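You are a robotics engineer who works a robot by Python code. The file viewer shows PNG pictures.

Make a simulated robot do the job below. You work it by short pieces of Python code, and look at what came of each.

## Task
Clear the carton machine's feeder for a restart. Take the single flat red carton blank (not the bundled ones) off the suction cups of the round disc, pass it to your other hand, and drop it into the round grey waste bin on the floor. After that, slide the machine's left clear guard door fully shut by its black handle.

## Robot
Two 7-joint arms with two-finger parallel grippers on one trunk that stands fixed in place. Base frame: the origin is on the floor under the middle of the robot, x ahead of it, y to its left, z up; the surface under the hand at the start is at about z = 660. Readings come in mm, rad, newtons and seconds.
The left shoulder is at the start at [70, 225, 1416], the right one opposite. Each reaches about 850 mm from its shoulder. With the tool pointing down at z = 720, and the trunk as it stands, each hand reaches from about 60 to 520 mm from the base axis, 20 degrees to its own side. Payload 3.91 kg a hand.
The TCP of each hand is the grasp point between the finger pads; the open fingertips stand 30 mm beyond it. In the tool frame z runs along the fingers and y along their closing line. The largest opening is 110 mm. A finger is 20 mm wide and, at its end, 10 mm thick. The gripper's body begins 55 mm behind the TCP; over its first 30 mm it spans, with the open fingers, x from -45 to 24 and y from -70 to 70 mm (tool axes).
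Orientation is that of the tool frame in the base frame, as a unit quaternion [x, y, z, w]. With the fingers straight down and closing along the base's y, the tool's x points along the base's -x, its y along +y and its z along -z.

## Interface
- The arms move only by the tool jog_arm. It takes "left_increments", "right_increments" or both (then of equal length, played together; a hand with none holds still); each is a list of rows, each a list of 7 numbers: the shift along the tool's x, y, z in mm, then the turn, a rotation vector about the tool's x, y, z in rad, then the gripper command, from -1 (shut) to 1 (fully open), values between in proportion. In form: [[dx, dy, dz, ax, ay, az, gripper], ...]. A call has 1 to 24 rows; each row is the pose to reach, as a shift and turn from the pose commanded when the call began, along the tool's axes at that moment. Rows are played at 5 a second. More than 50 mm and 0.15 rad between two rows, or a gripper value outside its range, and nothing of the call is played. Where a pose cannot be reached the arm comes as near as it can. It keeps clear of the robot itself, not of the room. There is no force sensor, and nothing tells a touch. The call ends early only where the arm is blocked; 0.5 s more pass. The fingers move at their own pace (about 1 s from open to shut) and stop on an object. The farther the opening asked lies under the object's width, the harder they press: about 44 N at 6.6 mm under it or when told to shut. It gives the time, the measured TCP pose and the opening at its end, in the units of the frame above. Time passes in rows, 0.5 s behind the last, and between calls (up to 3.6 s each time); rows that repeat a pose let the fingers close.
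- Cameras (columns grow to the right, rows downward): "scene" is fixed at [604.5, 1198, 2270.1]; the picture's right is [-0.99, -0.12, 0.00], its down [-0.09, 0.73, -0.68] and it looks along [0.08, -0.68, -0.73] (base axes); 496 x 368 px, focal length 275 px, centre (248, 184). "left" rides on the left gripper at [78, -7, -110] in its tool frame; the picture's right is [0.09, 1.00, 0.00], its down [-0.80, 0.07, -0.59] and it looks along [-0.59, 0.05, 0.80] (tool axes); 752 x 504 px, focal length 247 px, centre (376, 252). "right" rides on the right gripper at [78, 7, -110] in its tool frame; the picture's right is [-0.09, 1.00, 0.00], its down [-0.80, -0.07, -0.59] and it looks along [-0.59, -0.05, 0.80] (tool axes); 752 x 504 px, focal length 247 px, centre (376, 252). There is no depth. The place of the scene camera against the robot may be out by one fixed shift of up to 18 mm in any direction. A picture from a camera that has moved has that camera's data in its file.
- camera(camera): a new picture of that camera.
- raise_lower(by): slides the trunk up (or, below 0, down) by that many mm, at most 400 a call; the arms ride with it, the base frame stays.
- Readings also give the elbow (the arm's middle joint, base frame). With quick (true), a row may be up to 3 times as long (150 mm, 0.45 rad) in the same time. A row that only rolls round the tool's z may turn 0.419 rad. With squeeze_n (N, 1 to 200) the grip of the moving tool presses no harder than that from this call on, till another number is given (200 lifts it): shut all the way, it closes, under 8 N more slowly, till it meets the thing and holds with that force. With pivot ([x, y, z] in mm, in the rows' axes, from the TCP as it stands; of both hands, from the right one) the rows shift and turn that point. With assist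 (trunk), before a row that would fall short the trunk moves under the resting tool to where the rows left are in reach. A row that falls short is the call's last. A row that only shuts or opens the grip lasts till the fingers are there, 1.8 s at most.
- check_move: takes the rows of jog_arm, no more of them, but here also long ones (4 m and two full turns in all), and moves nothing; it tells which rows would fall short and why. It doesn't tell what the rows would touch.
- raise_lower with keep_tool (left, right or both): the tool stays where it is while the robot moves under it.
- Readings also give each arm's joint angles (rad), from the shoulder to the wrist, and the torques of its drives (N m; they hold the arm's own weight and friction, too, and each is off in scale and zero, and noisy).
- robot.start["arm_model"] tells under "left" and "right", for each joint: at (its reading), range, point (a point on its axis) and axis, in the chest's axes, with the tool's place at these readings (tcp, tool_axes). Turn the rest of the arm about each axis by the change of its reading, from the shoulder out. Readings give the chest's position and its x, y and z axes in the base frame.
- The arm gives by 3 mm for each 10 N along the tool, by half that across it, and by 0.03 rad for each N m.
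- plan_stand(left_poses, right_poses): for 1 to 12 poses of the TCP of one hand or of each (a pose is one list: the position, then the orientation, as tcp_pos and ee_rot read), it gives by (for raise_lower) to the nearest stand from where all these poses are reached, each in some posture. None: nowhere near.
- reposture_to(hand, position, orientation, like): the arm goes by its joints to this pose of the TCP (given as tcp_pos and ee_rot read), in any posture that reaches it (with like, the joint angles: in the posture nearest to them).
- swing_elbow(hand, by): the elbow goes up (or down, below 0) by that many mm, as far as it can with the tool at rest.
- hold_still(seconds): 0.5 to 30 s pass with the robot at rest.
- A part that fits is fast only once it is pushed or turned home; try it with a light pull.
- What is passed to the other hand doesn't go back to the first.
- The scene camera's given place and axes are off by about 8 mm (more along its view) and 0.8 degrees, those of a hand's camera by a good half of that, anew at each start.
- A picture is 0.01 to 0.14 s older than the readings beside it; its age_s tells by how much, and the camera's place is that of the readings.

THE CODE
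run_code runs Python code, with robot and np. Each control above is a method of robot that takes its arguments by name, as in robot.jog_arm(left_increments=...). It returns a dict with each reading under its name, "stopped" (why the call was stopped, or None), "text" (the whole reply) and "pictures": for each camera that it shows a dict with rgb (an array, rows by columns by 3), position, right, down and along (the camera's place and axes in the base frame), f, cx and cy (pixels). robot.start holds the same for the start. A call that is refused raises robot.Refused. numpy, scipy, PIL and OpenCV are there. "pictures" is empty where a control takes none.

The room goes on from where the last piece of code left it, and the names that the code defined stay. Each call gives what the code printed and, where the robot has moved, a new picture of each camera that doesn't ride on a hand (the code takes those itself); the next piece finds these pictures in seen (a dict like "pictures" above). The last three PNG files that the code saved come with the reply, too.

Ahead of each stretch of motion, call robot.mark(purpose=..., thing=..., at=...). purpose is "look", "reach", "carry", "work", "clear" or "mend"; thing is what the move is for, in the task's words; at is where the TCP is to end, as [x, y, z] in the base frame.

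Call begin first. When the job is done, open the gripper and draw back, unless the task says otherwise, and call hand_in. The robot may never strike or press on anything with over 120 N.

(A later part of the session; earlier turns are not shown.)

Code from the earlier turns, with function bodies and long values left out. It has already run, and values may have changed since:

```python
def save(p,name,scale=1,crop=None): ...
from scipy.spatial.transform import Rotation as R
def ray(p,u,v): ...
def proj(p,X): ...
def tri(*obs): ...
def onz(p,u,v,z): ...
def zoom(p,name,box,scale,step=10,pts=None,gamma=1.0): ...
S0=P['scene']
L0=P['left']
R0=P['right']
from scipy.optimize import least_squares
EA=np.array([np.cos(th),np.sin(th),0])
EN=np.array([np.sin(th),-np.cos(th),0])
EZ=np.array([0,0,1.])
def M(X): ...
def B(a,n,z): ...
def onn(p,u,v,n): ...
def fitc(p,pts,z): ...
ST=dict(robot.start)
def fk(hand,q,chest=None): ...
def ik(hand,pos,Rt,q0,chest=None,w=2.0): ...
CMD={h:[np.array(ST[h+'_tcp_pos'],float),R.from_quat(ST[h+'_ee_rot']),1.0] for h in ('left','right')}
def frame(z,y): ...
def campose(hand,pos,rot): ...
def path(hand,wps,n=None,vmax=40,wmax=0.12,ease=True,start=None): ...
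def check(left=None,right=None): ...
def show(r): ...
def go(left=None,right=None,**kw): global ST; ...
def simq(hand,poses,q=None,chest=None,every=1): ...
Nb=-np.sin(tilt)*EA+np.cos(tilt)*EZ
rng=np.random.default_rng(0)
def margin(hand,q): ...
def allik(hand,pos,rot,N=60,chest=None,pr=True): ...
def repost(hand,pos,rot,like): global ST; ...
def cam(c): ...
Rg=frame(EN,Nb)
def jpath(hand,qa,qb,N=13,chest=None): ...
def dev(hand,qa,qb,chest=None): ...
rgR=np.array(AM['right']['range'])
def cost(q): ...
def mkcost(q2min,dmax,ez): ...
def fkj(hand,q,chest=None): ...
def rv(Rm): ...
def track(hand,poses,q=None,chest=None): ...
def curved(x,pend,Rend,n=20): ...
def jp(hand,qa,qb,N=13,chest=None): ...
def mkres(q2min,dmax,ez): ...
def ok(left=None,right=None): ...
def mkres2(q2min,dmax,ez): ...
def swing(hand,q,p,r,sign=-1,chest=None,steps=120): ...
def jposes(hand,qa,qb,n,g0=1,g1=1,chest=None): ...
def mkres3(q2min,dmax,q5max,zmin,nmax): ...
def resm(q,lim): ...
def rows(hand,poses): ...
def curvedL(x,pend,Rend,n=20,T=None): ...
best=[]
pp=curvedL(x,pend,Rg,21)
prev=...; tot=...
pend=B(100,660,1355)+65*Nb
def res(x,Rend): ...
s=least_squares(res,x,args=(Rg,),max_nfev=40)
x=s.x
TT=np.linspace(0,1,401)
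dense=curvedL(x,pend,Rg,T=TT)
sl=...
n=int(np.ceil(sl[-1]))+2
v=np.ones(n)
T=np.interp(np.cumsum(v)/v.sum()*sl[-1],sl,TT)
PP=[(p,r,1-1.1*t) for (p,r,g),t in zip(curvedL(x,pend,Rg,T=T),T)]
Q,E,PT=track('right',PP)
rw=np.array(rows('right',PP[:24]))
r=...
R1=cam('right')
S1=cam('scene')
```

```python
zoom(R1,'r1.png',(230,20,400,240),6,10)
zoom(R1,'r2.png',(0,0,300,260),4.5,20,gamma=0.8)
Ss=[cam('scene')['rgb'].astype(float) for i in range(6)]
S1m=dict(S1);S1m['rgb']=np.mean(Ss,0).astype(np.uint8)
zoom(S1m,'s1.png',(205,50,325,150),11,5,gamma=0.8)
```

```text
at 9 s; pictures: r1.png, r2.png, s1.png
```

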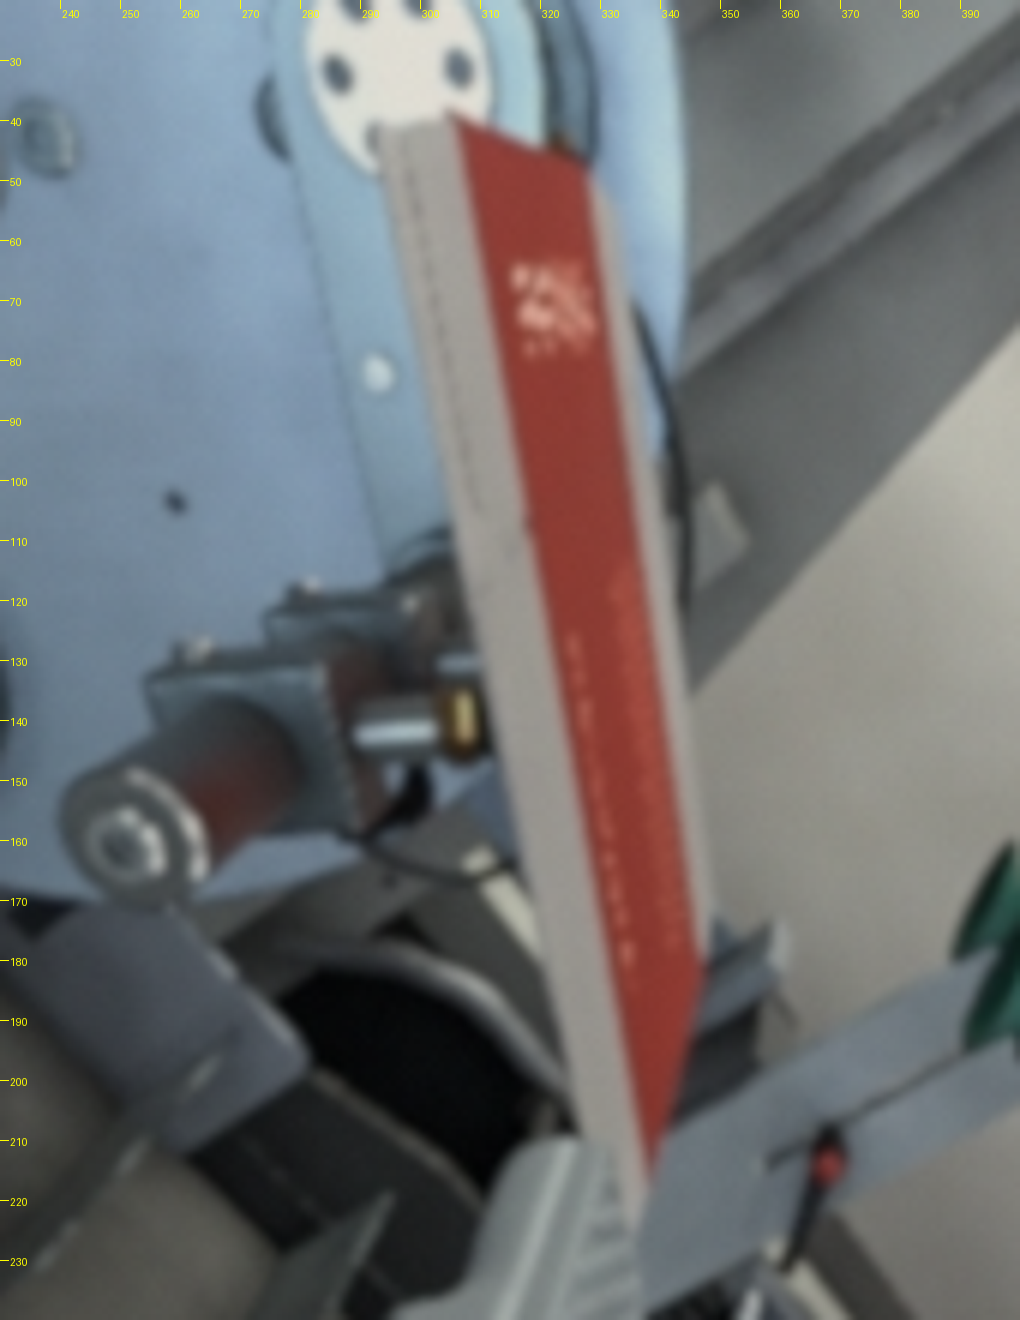

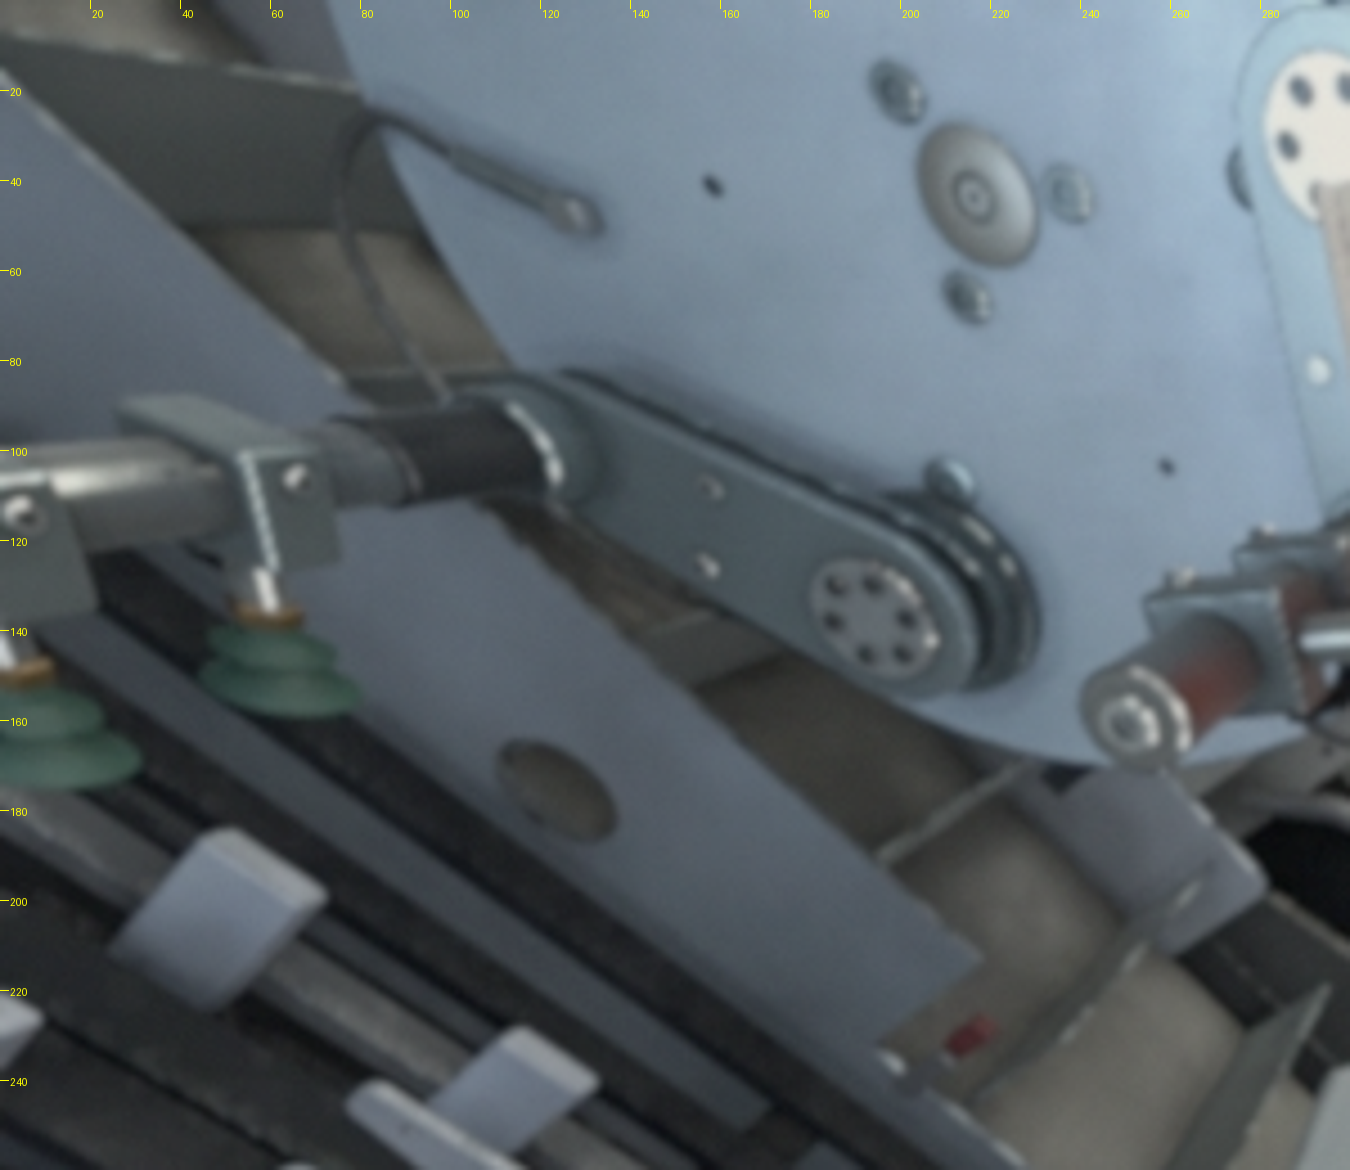

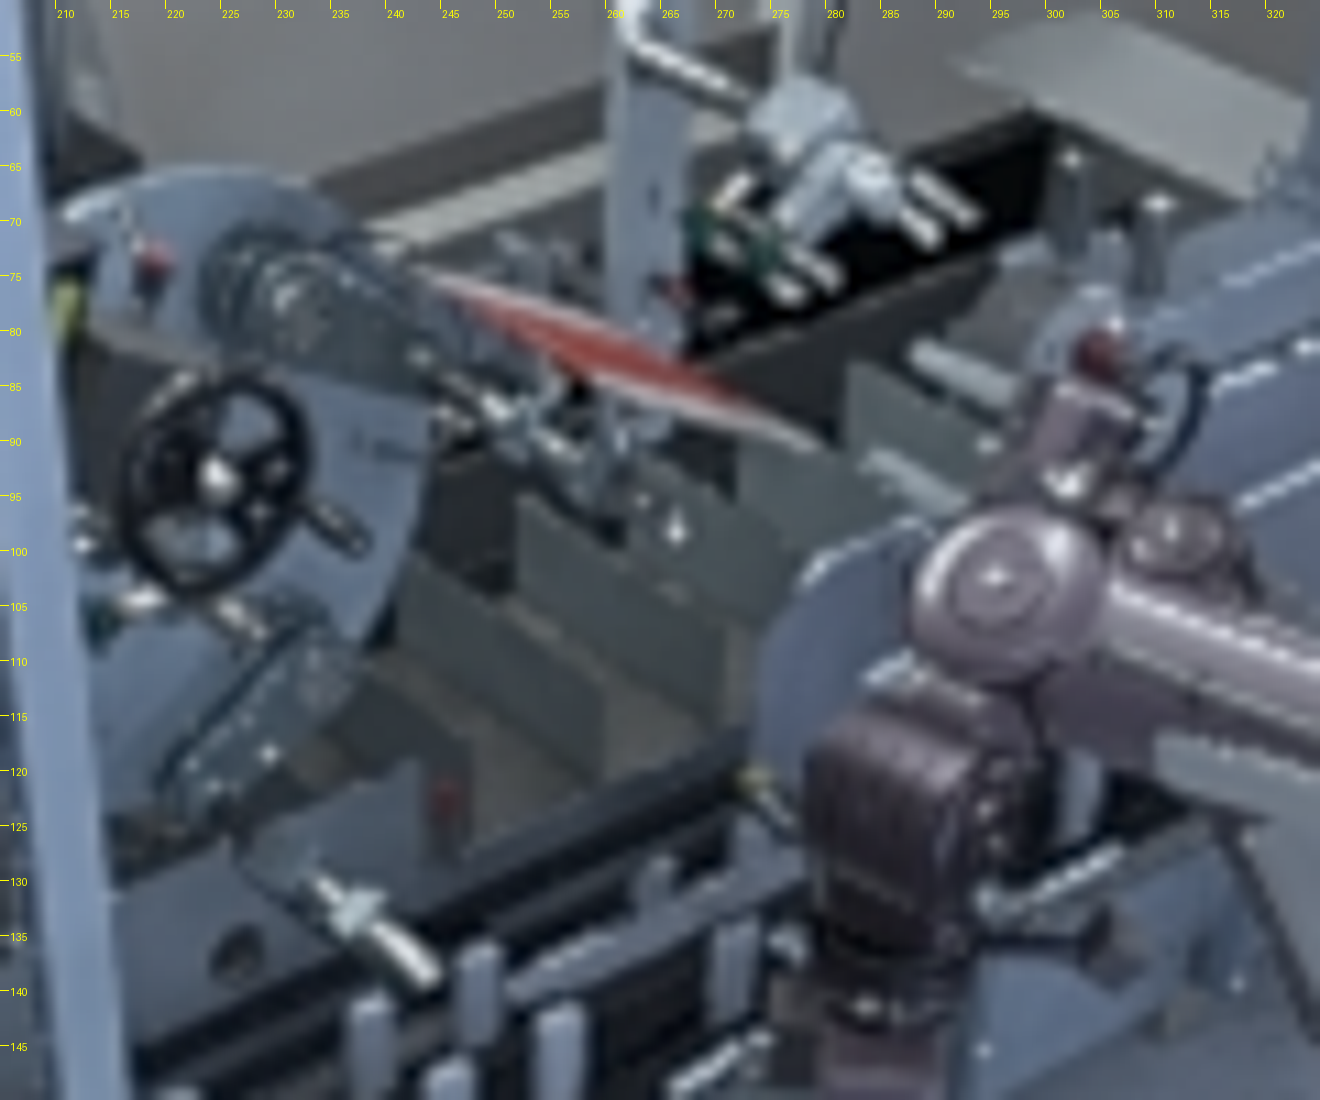

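```python
POSE={}
def tag(p,kind,r=None):
    p['kind']=kind
    if kind!='scene':
        p['tcp']=np.array(r[kind+'_tcp_pos'],float);p['rot']=R.from_quat(r[kind+'_ee_rot'])
    return p
tag(S0,'scene');tag(S1,'scene');tag(L0,'left',robot.start);tag(R0,'right',robot.start);tag(R1,'right',ST)
def cam(c):
    r=robot.camera(camera=c);return tag(r['pictures'][c],c,r)
CAL=np.zeros(18)
def fixed(p,cal=None):
    cal=CAL if cal is None else cal
    k={'scene':0,'left':6,'right':12}[p['kind']];c=cal[k:k+6]
    A=np.c_[p['right'],p['down'],p['along']]
    A2=A@R.from_rotvec(c[3:]).as_matrix()
    q=dict(p);q.update(position=p['position']+A@c[:3],right=A2[:,0],down=A2[:,1],along=A2[:,2]);return q
OBS=[[(S0,223.7,207),(L0,385.5,261.5),(R0,672,300.8)],[(S0,221.5,185),(R0,748.5,360)],[(S0,253.8,166.2),(L0,171,160),(R0,429.5,231)],
[(S0,265.5,213.5),(L0,295.7,114.3)],[(S0,263.5,247),(L0,321.5,100.7)],[(S0,243.8,138.6),(L0,107,233)],[(S0,273.3,120.7),(R0,344,254),(R1,222,303)],
[(S0,245.5,123),(R0,320.5,288),(R1,215.5,230.5)],[(S0,226.5,136.7),(R1,123.5,175.5)],[(S0,266.5,98),(R1,250,161)],[(S0,266.5,76.3),(R1,368,214)],
[(L0,41,334),(R1,158,41)],[(L0,72.5,320),(R1,127,47.5)],[(L0,41.5,277.5),(R1,157,125.5)],[(L0,36,289),(R1,158,108.5)],[(L0,44,65),(R0,401.5,187.5),(R1,51,426.5)],
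[(S0,243,208.7),(L0,320.5,182.5)],[(S0,226.7,218.5),(L0,350,212.5)]]
tR=R1['tcp'];rR=R1['rot']
KNOWN=[(S1,287.8,82,tR+rR.apply([0,29,30])),(S1,283.6,91.5,tR+rR.apply([0,-29,30])),(S0,283,171.8,L0['tcp']+L0['rot'].apply([0,62,30]))]
SIG=np.r_[[12]*3,[0.012]*3,[3]*3,[0.007]*3,[3]*3,[0.007]*3]
def bundle():
    global CAL
    X0=np.array([tri(*o)[0] for o in OBS])
    def f(v):
        cal=v[:18]*SIG;X=v[18:].reshape(-1,3);cache={};out=[v[:18]]
        def g(p):
            if id(p) not in cache: cache[id(p)]=fixed(p,cal)
            return cache[id(p)]
        for o,x in zip(OBS,X):
            for p,u,w in o: out.append((proj(g(p),x)-[u,w])/(0.5 if p['kind']=='scene' else 0.8))
        for p,u,w,x in KNOWN: out.append((proj(g(p),x)-[u,w])/0.8)
        return np.concatenate(out)
    s=least_squares(f,np.r_[CAL/SIG,X0.ravel()],loss='soft_l1');CAL=s.x[:18]*SIG
    print('cal',CAL.reshape(3,6),'rms',np.sqrt(np.mean(s.fun[18:]**2)),'max',np.abs(s.fun[18:]).max())
    return s.x[18:].reshape(-1,3)
X=bundle()
for x in X: print(M(x).round())
def F(*o): return tri(*[(fixed(p),u,v) for p,u,v in o])
def bl(v,s,n): # s along the width (+ = up-left), n depth
    return B(v[0]+s*np.cos(v[2]),n,v[1]+s*np.sin(v[2]))
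def fb(v):
    a,z,t,w,n0,n1,n2,n3=v;r=fixed(R1);s=fixed(S1)
    return np.r_[proj(r,bl(v,w/2,n1))-[305.3,38.5],proj(r,bl(v,w/2,n2))-[327.5,47],proj(r,bl(v,-w/2,n2))-[347,182],proj(r,bl(v,-w/2,n1))-[338.3,218],
      proj(r,bl(v,w/2-5,n0))-[292.5,41],0.5*(proj(r,bl(v,w/2-5,n3))-[332,53.5]),
      proj(s,bl(v,w/2-5,n0))-[258,85],proj(s,bl(v,-w/2+5,n0))-[280.5,91],proj(s,bl(v,w/2-5,n3))-[241.5,74],0.5*(proj(s,bl(v,-w/2+5,n3))-[264,81.5])]
s=least_squares(fb,[100,1355,0.47,235,830,870,1030,1070]);BV=s.x;print(BV,np.degrees(BV[2]),s.fun.round(1))
zoom(fixed(R1),'r1.png',(230,20,400,250),6,10,pts=[bl(BV,sg*BV[3]/2,n) for sg in (-1,0,1) for n in BV[4:]])
```

```text
cal [[ 7.223  3.809  5.352 -0.001  0.011  0.006]
 [-0.161  1.126 -0.612  0.001 -0.004  0.007]
 [-0.035 -0.598  1.486 -0.     0.007  0.002]] rms 0.3978294341542981 max 1.825726698537693
[ 780.  394. 1057.]
[ 777.  396. 1232.]
[258. 755. 792.]
[404. 437. 636.]
[403. 439. 158.]
[ 320.  801. 1066.]
[  -5.  850. 1048.]
[  66. 1105.  921.]
[ 268. 1101.  876.]
[ 137.  788. 1318.]
[ -72. 1029. 1310.]
[ 353. 1085. 1172.]
[ 373. 1080. 1124.]
[ 269. 1037. 1085.]
[ 283. 1036. 1113.]
[ 40. 678. 894.]
[582. 476. 798.]
[713. 479. 795.]
[ 103.635 1367.52     0.485  190.689  803.921  855.192  991.24   997.36 ] 27.771809198777625 [ 0.4 -0.1  0.1  1.3  0.   0.3  0.2  0.3  0.2 -0.8 -1.6 -0.2  2.1  1.  -2.9 -0.4 -0.1  0.9 -2.4 -0.8]
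at 9 s; pictures: r1.png
```

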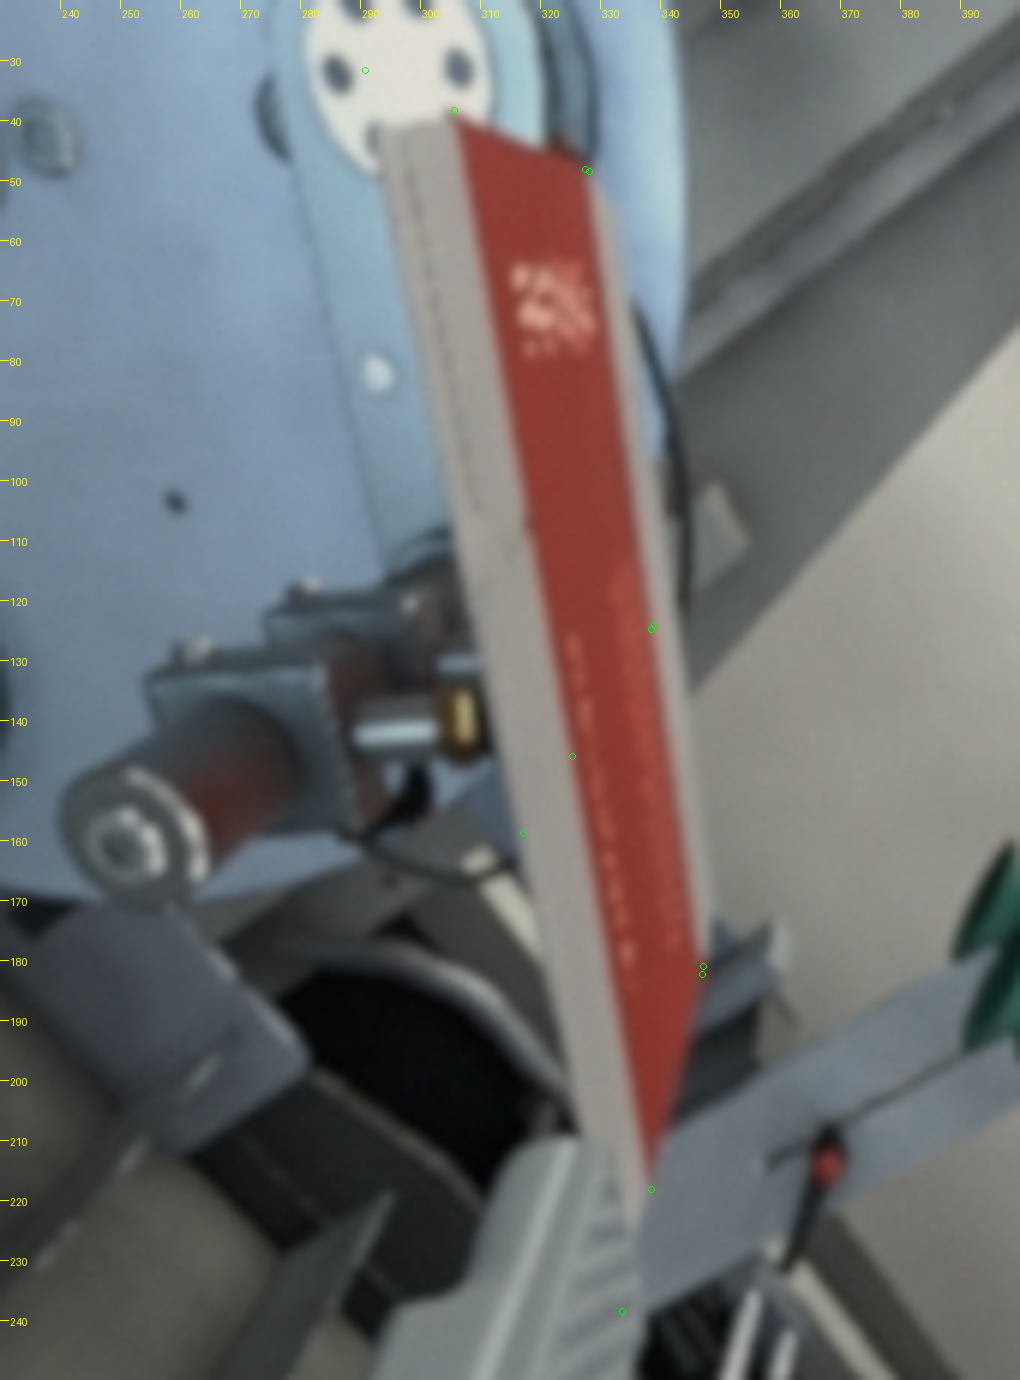

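```python
tilt=BV[2];Nb=-np.sin(tilt)*EA+np.cos(tilt)*EZ;Rg=frame(EN,Nb)
ppre=bl(BV,-40,745);print(M(ppre))
pp=path('right',[(ppre,Rg,-0.1)],vmax=35)
print(ok(right=pp))
robot.mark(purpose='reach',thing='single flat red carton blank',at=[float(v) for v in ppre])
go(right=pp)
R2=cam('right');save(R2,'r.png',2)
zoom(fixed(R2),'r1.png',(280,0,480,310),4.5,10,pts=[bl(BV,sg*BV[3]/2,n) for sg in (-1,0,1) for n in BV[4:]])
```

```text
[  68.242  745.    1348.881]
every row is in reach
left tcp [540.8, 224.1, 1411.1] M [ 541.5  222.5 1411.1] gap 110.0 q [2.543, 0.325, -2.45, 1.316, -1.461, 0.967, 2.189] elbow [244.8, 307.0, 1648.6] err [ 0.9  0.2 -0.5] 0.0
   torques [15.45, -0.46, 3.23, -7.32, -0.11, -0.01, -0.31]
right tcp [571.4, -479.0, 1350.7] M [  67.3  742.6 1350.7] gap 49.7 q [0.339, -0.028, 0.227, 1.995, 0.702, -0.553, 1.517] elbow [187.8, -220.7, 1142.1] err [-2.4  1.   1.8] 0.004
   torques [12.84, 1.65, -0.6, 7.54, -0.79, 0.93, -0.37]
stopped None clock 11.2 chest [5.9, -0.0, 1415.7]
Traceback (most recent call last):
  File "code30", line 8, in <module>
    R2=cam('right');save(R2,'r.png',2)
  File "code29", line 10, in cam
    r=robot.camera(camera=c);return tag(r['pictures'][c],c,r)
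                                    ~~~^^^^^^^^^^^^^^^^^^^^^^
  File "code29", line 6, in tag
    p['tcp']=np.array(r[kind+'_tcp_pos'],float);p['rot']=R.from_quat(r[kind+'_ee_rot'])
                      ~^^^^^^^^^^^^^^^^^
KeyError: 'right_tcp_pos'
at 11 s; pictures: scene
```

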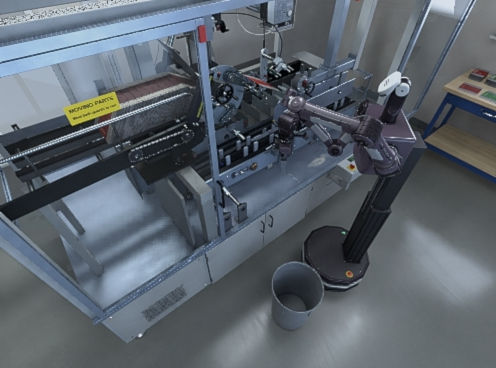

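```python
def cam(c):
    r=robot.camera(camera=c);return tag(r['pictures'][c],c,ST)
R2=cam('right');save(R2,'r.png',2)
zoom(fixed(R2),'r1.png',(280,0,480,310),4.5,10,pts=[bl(BV,sg*BV[3]/2,n) for sg in (-1,0,1) for n in BV[4:]])
```

```text
at 11 s; pictures: r.png, r1.png
```

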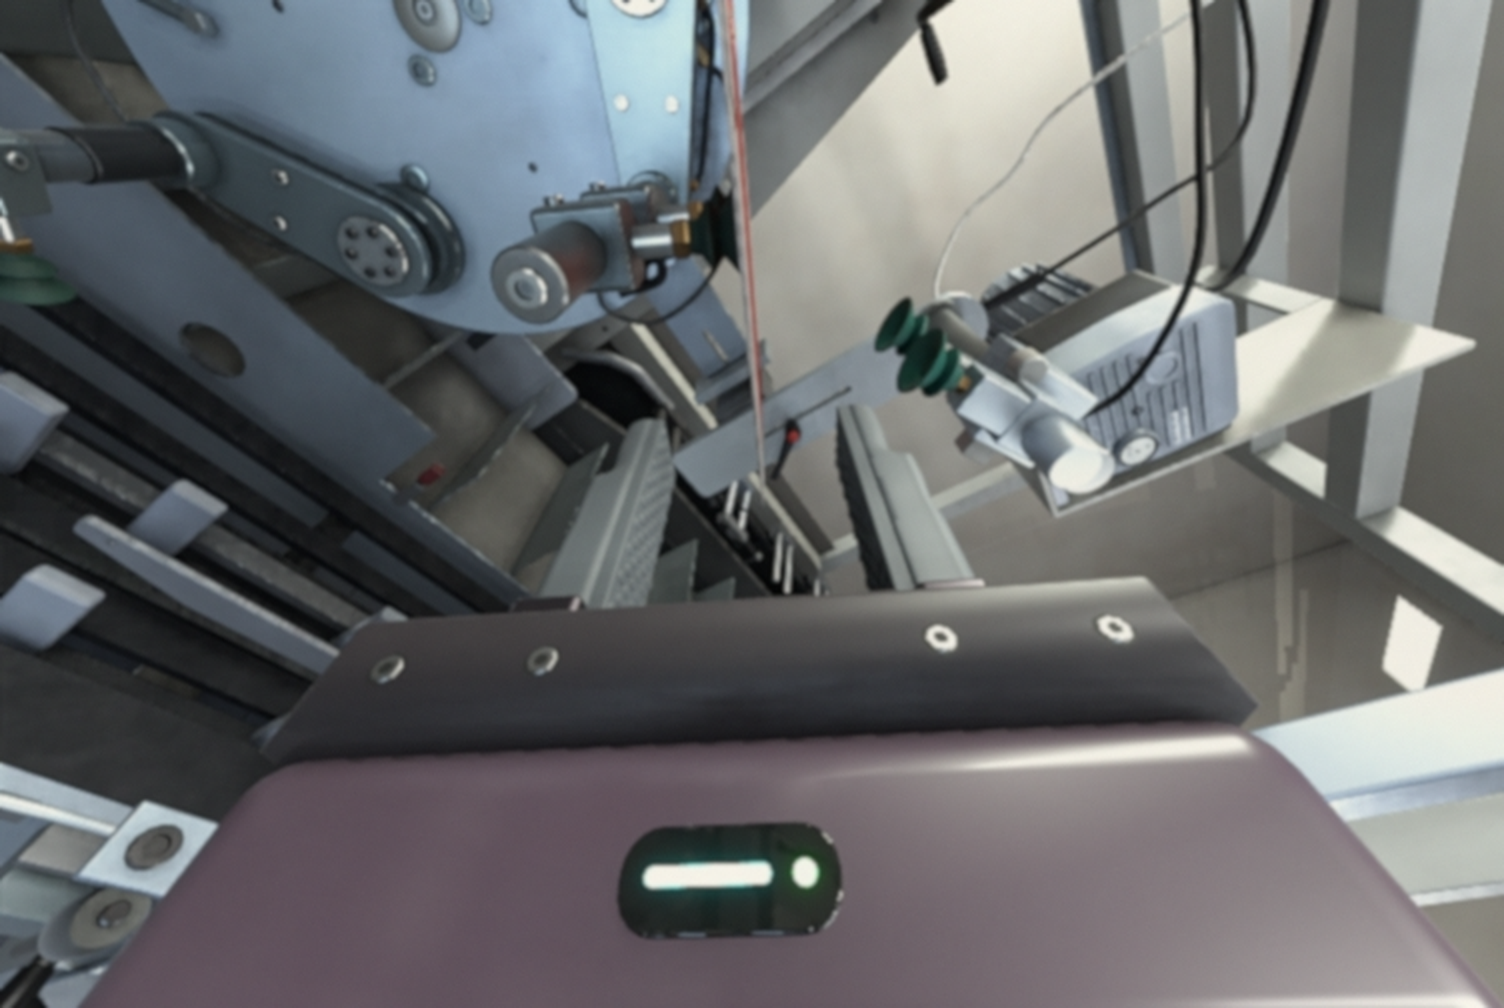

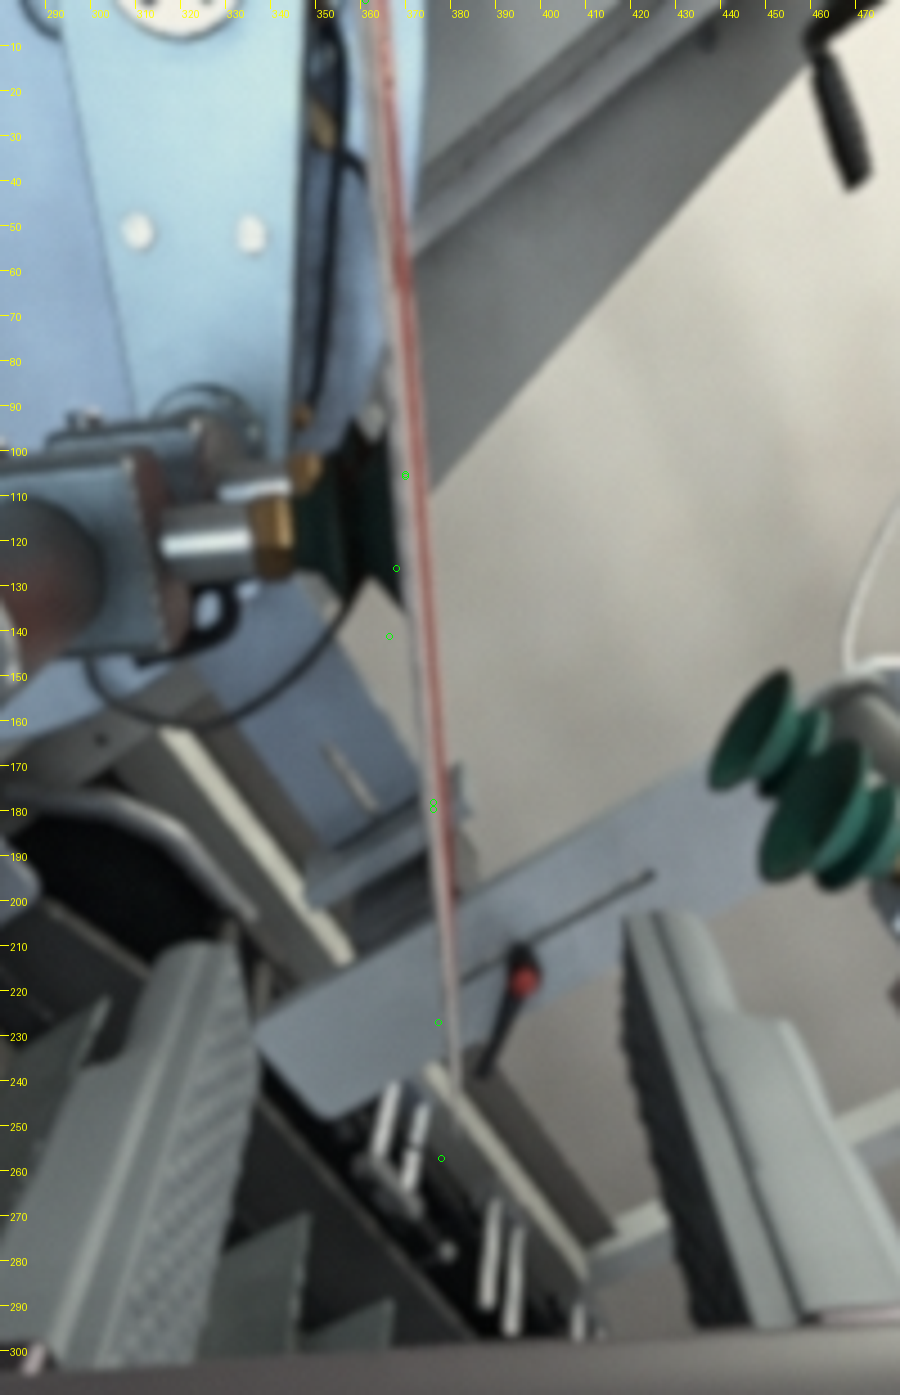

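```python
OBS[9].append((R2,263,144.5));OBS[10].append((R2,396.5,217.5));OBS[7].append((R2,216,237.5));OBS[8].append((R2,106,174.5));OBS[11].append((R2,139,2.5))
OBS+= [[(R1,259,103.5),(R2,266,83.5)],[(R1,216.5,43.5),(R2,211,3)],[(R1,293,82),(R2,310.5,51.5)],[(R1,451.5,219.5),(R2,540,235)]]
X=bundle()
for x in X[7:]: print(M(x).round())
def linedist(p,A,Bq,uv):
    a=proj(p,A);b=proj(p,Bq);d=(b-a)/np.linalg.norm(b-a);return float(d[0]*(uv[1]-a[1])-d[1]*(uv[0]-a[0]))
def fb(v):
    a,z,t,w,n0,n1,n2,n3,ins=v;r=fixed(R1);s=fixed(S1);r2=fixed(R2)
    return np.r_[proj(r,bl(v,w/2,n1))-[305.3,38.5],proj(r,bl(v,w/2,n2))-[327.5,47],proj(r,bl(v,-w/2,n2))-[347,182],proj(r,bl(v,-w/2,n1))-[338.3,218],
      proj(r,bl(v,w/2-ins,n0))-[293,41],(proj(r,bl(v,w/2-ins,n3))-[332,53.5]),
      linedist(r,bl(v,50,n0),bl(v,-50,n0),(326.5,208)),
      proj(r2,bl(v,-w/2+ins,n0))-[381,241],
      linedist(r2,bl(v,50,n0),bl(v,-50,n0),(361.3,0)),linedist(r2,bl(v,50,n0),bl(v,-50,n0),(373,150)),
      linedist(r2,bl(v,50,n2),bl(v,-50,n2),(371,60)),linedist(r2,bl(v,50,n2),bl(v,-50,n2),(379,180)),
      0.5*(proj(s,bl(v,w/2-ins,n0))-[258.5,84.5]),0.5*(proj(s,bl(v,-w/2+ins,n0))-[280,91]),0.5*(proj(s,bl(v,w/2-ins,n3))-[242.5,74.5]),(n1-n0-n3+n2)/5]
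s=least_squares(fb,[100,1365,0.48,200,815,855,990,1030,5]);BV=s.x;print(BV,np.degrees(BV[2]),s.fun.round(1))
zoom(fixed(R2),'r1.png',(330,0,430,260),5.5,10,pts=[bl(BV,sg*BV[3]/2,n) for sg in (-1,0,1) for n in BV[4:8]])
zoom(fixed(S1m|{'kind':'scene'}),'s1.png',(235,62,290,102),20,5,pts=[bl(BV,sg*BV[3]/2,n) for sg in (-1,1) for n in BV[4:8]])
```

```text
cal [[ 6.565  4.491  4.558 -0.001  0.011  0.006]
 [-0.332  0.608 -0.52   0.001 -0.005  0.007]
 [ 1.606 -0.14   2.043  0.001  0.004  0.002]] rms 0.6555217584065173 max 5.2748794458429415
[  66. 1107.  919.]
[ 270. 1098.  878.]
[ 137.  790. 1317.]
[ -73. 1032. 1308.]
[ 353. 1082. 1174.]
[ 372. 1077. 1126.]
[ 269. 1034. 1087.]
[ 282. 1034. 1114.]
[ 39. 677. 895.]
[581. 477. 795.]
[713. 481. 793.]
[ 203. 1076. 1248.]
[ 293. 1057. 1260.]
[ 189. 1032. 1335.]
[ -50.  822. 1454.]
[ 108.052 1375.845    0.489  170.759  792.248  826.605  948.395  984.051    5.031] 28.02247071708246 [-1.  -1.3 -0.7  0.5 -1.  -0.8 -1.3 -1.6  2.4  0.2 -0.5  0.6  2.2  0.1  1.8 -0.5  0.3 -1.1  0.   1.8  0.7 -1.2 -0.4  0.4  0.2 -0.3]
at 11 s; pictures: r1.png, s1.png
```

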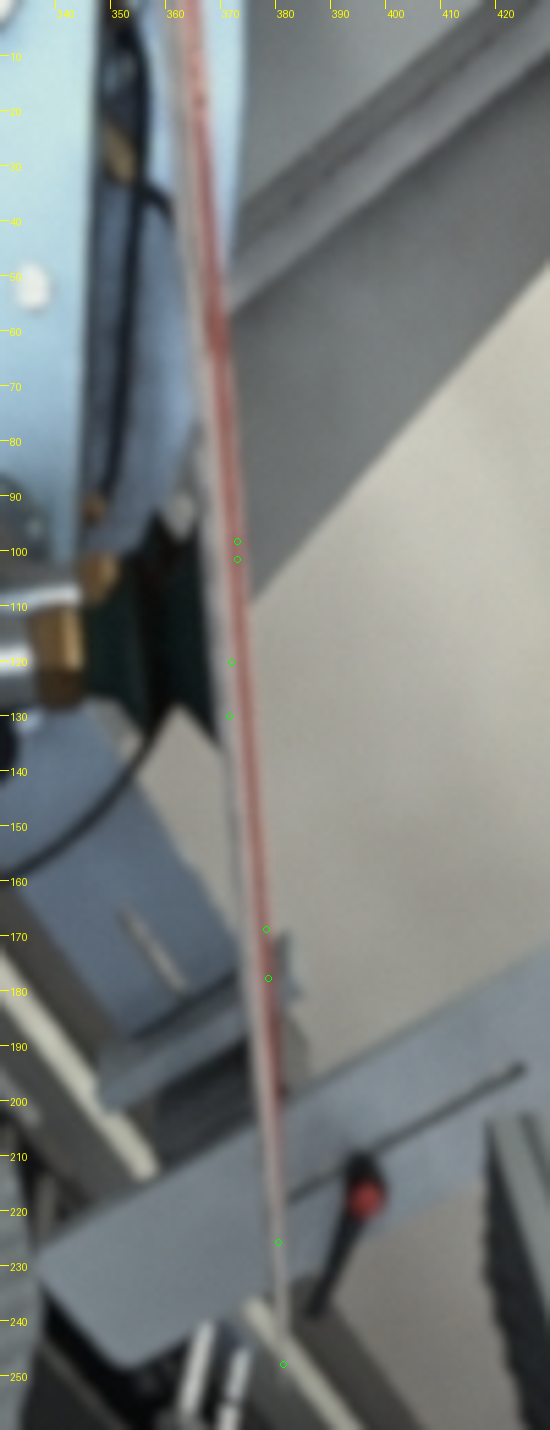

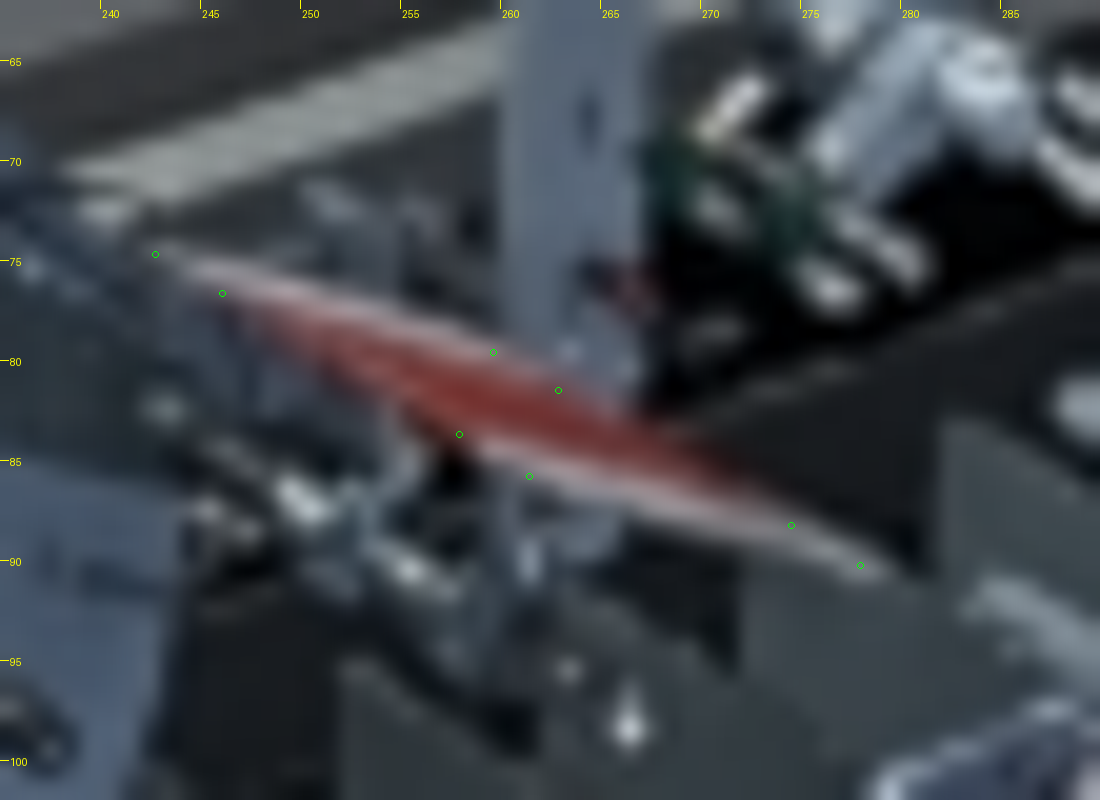

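```python
tilt=BV[2];Nb=-np.sin(tilt)*EA+np.cos(tilt)*EZ;Rg=frame(EN,Nb)
pg=bl(BV,-42,808)-0.8*Nb
print('blank in tool frame',R2['rot'].inv().apply(pg-R2['tcp']),M(pg))
err=R2['tcp']-CMD['right'][0]
pgc=pg-0.7*err
pp=path('right',[(pgc,Rg,-0.45)],vmax=25)
robot.mark(purpose='reach',thing='single flat red carton blank',at=[float(v) for v in pg])
go(right=pp)
R3=cam('right');save(R3,'r.png',2)
print('blank in tool frame',R3['rot'].inv().apply(pg-R3['tcp']))
```

```text
blank in tool frame [ 5.947  2.179 65.418] [  71.352  808.    1355.406]
left tcp [541.0, 224.0, 1411.6] M [ 541.5  222.7 1411.6] gap 110.0 q [2.545, 0.325, -2.452, 1.314, -1.463, 0.969, 2.187] elbow [244.1, 310.1, 1649.0] err [1.1 0.1 0. ] 0.0
   torques [14.76, -0.65, 3.19, -7.99, -0.07, -0.05, -0.3]
right tcp [619.9, -522.4, 1354.0] M [  71.1  807.5 1354. ] gap 35.1 q [0.485, 0.045, 0.312, 1.772, 0.574, -0.539, 1.621] elbow [225.9, -246.2, 1160.6] err [-2.2  0.8 -0.1] 0.005
   torques [15.79, 3.72, -0.82, 7.87, -0.65, 0.97, -0.34]
stopped None clock 13.1 chest [6.2, -0.2, 1415.7]
blank in tool frame [0.92  1.105 0.453]
at 13 s; pictures: scene, r.png
```

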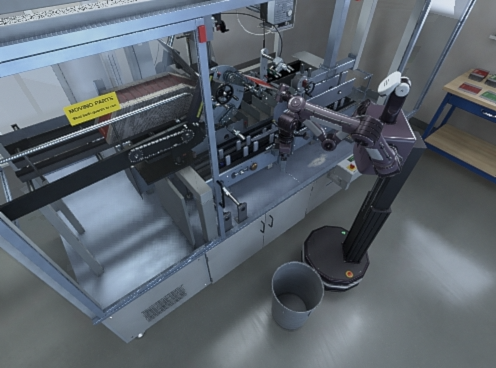

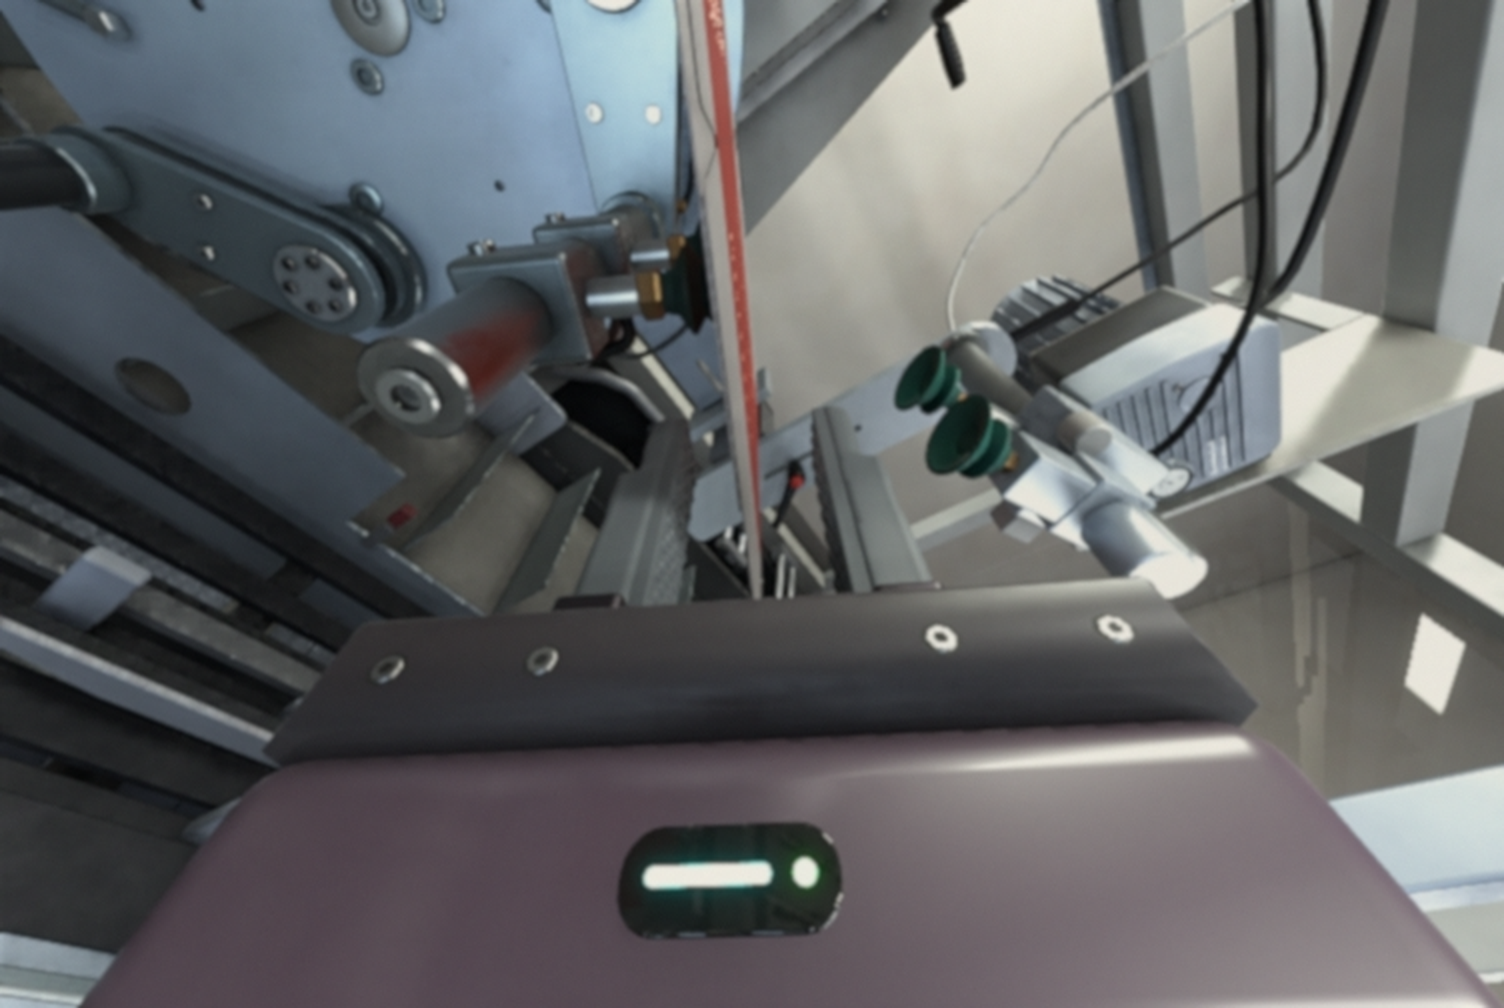

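```python
p,r,g=CMD['right']
go(right=[(p,r,-1)])
R4=cam('right');save(R4,'r.png',2)
S4=cam('scene');zoom(S4,'s1.png',(225,55,325,125),12,5,gamma=0.8)
```

```text
left tcp [541.0, 224.0, 1411.6] M [ 541.5  222.7 1411.6] gap 110.0 q [2.545, 0.325, -2.452, 1.314, -1.463, 0.969, 2.187] elbow [244.1, 310.1, 1649.0] err [1.1 0.1 0. ] 0.0
   torques [15.18, -0.19, 3.69, -7.9, -0.05, 0.05, -0.27]
right tcp [620.0, -522.8, 1353.8] M [  70.8  807.9 1353.8] gap 0.0 q [0.485, 0.045, 0.312, 1.772, 0.574, -0.541, 1.62] elbow [227.7, -241.1, 1159.5] err [-2.1  0.4 -0.3] 0.008
   torques [16.24, 4.27, -0.77, 7.71, -0.78, 1.12, -0.3]
stopped None clock 13.7 chest [6.2, -0.3, 1415.7]
at 14 s; pictures: scene, r.png, s1.png
```

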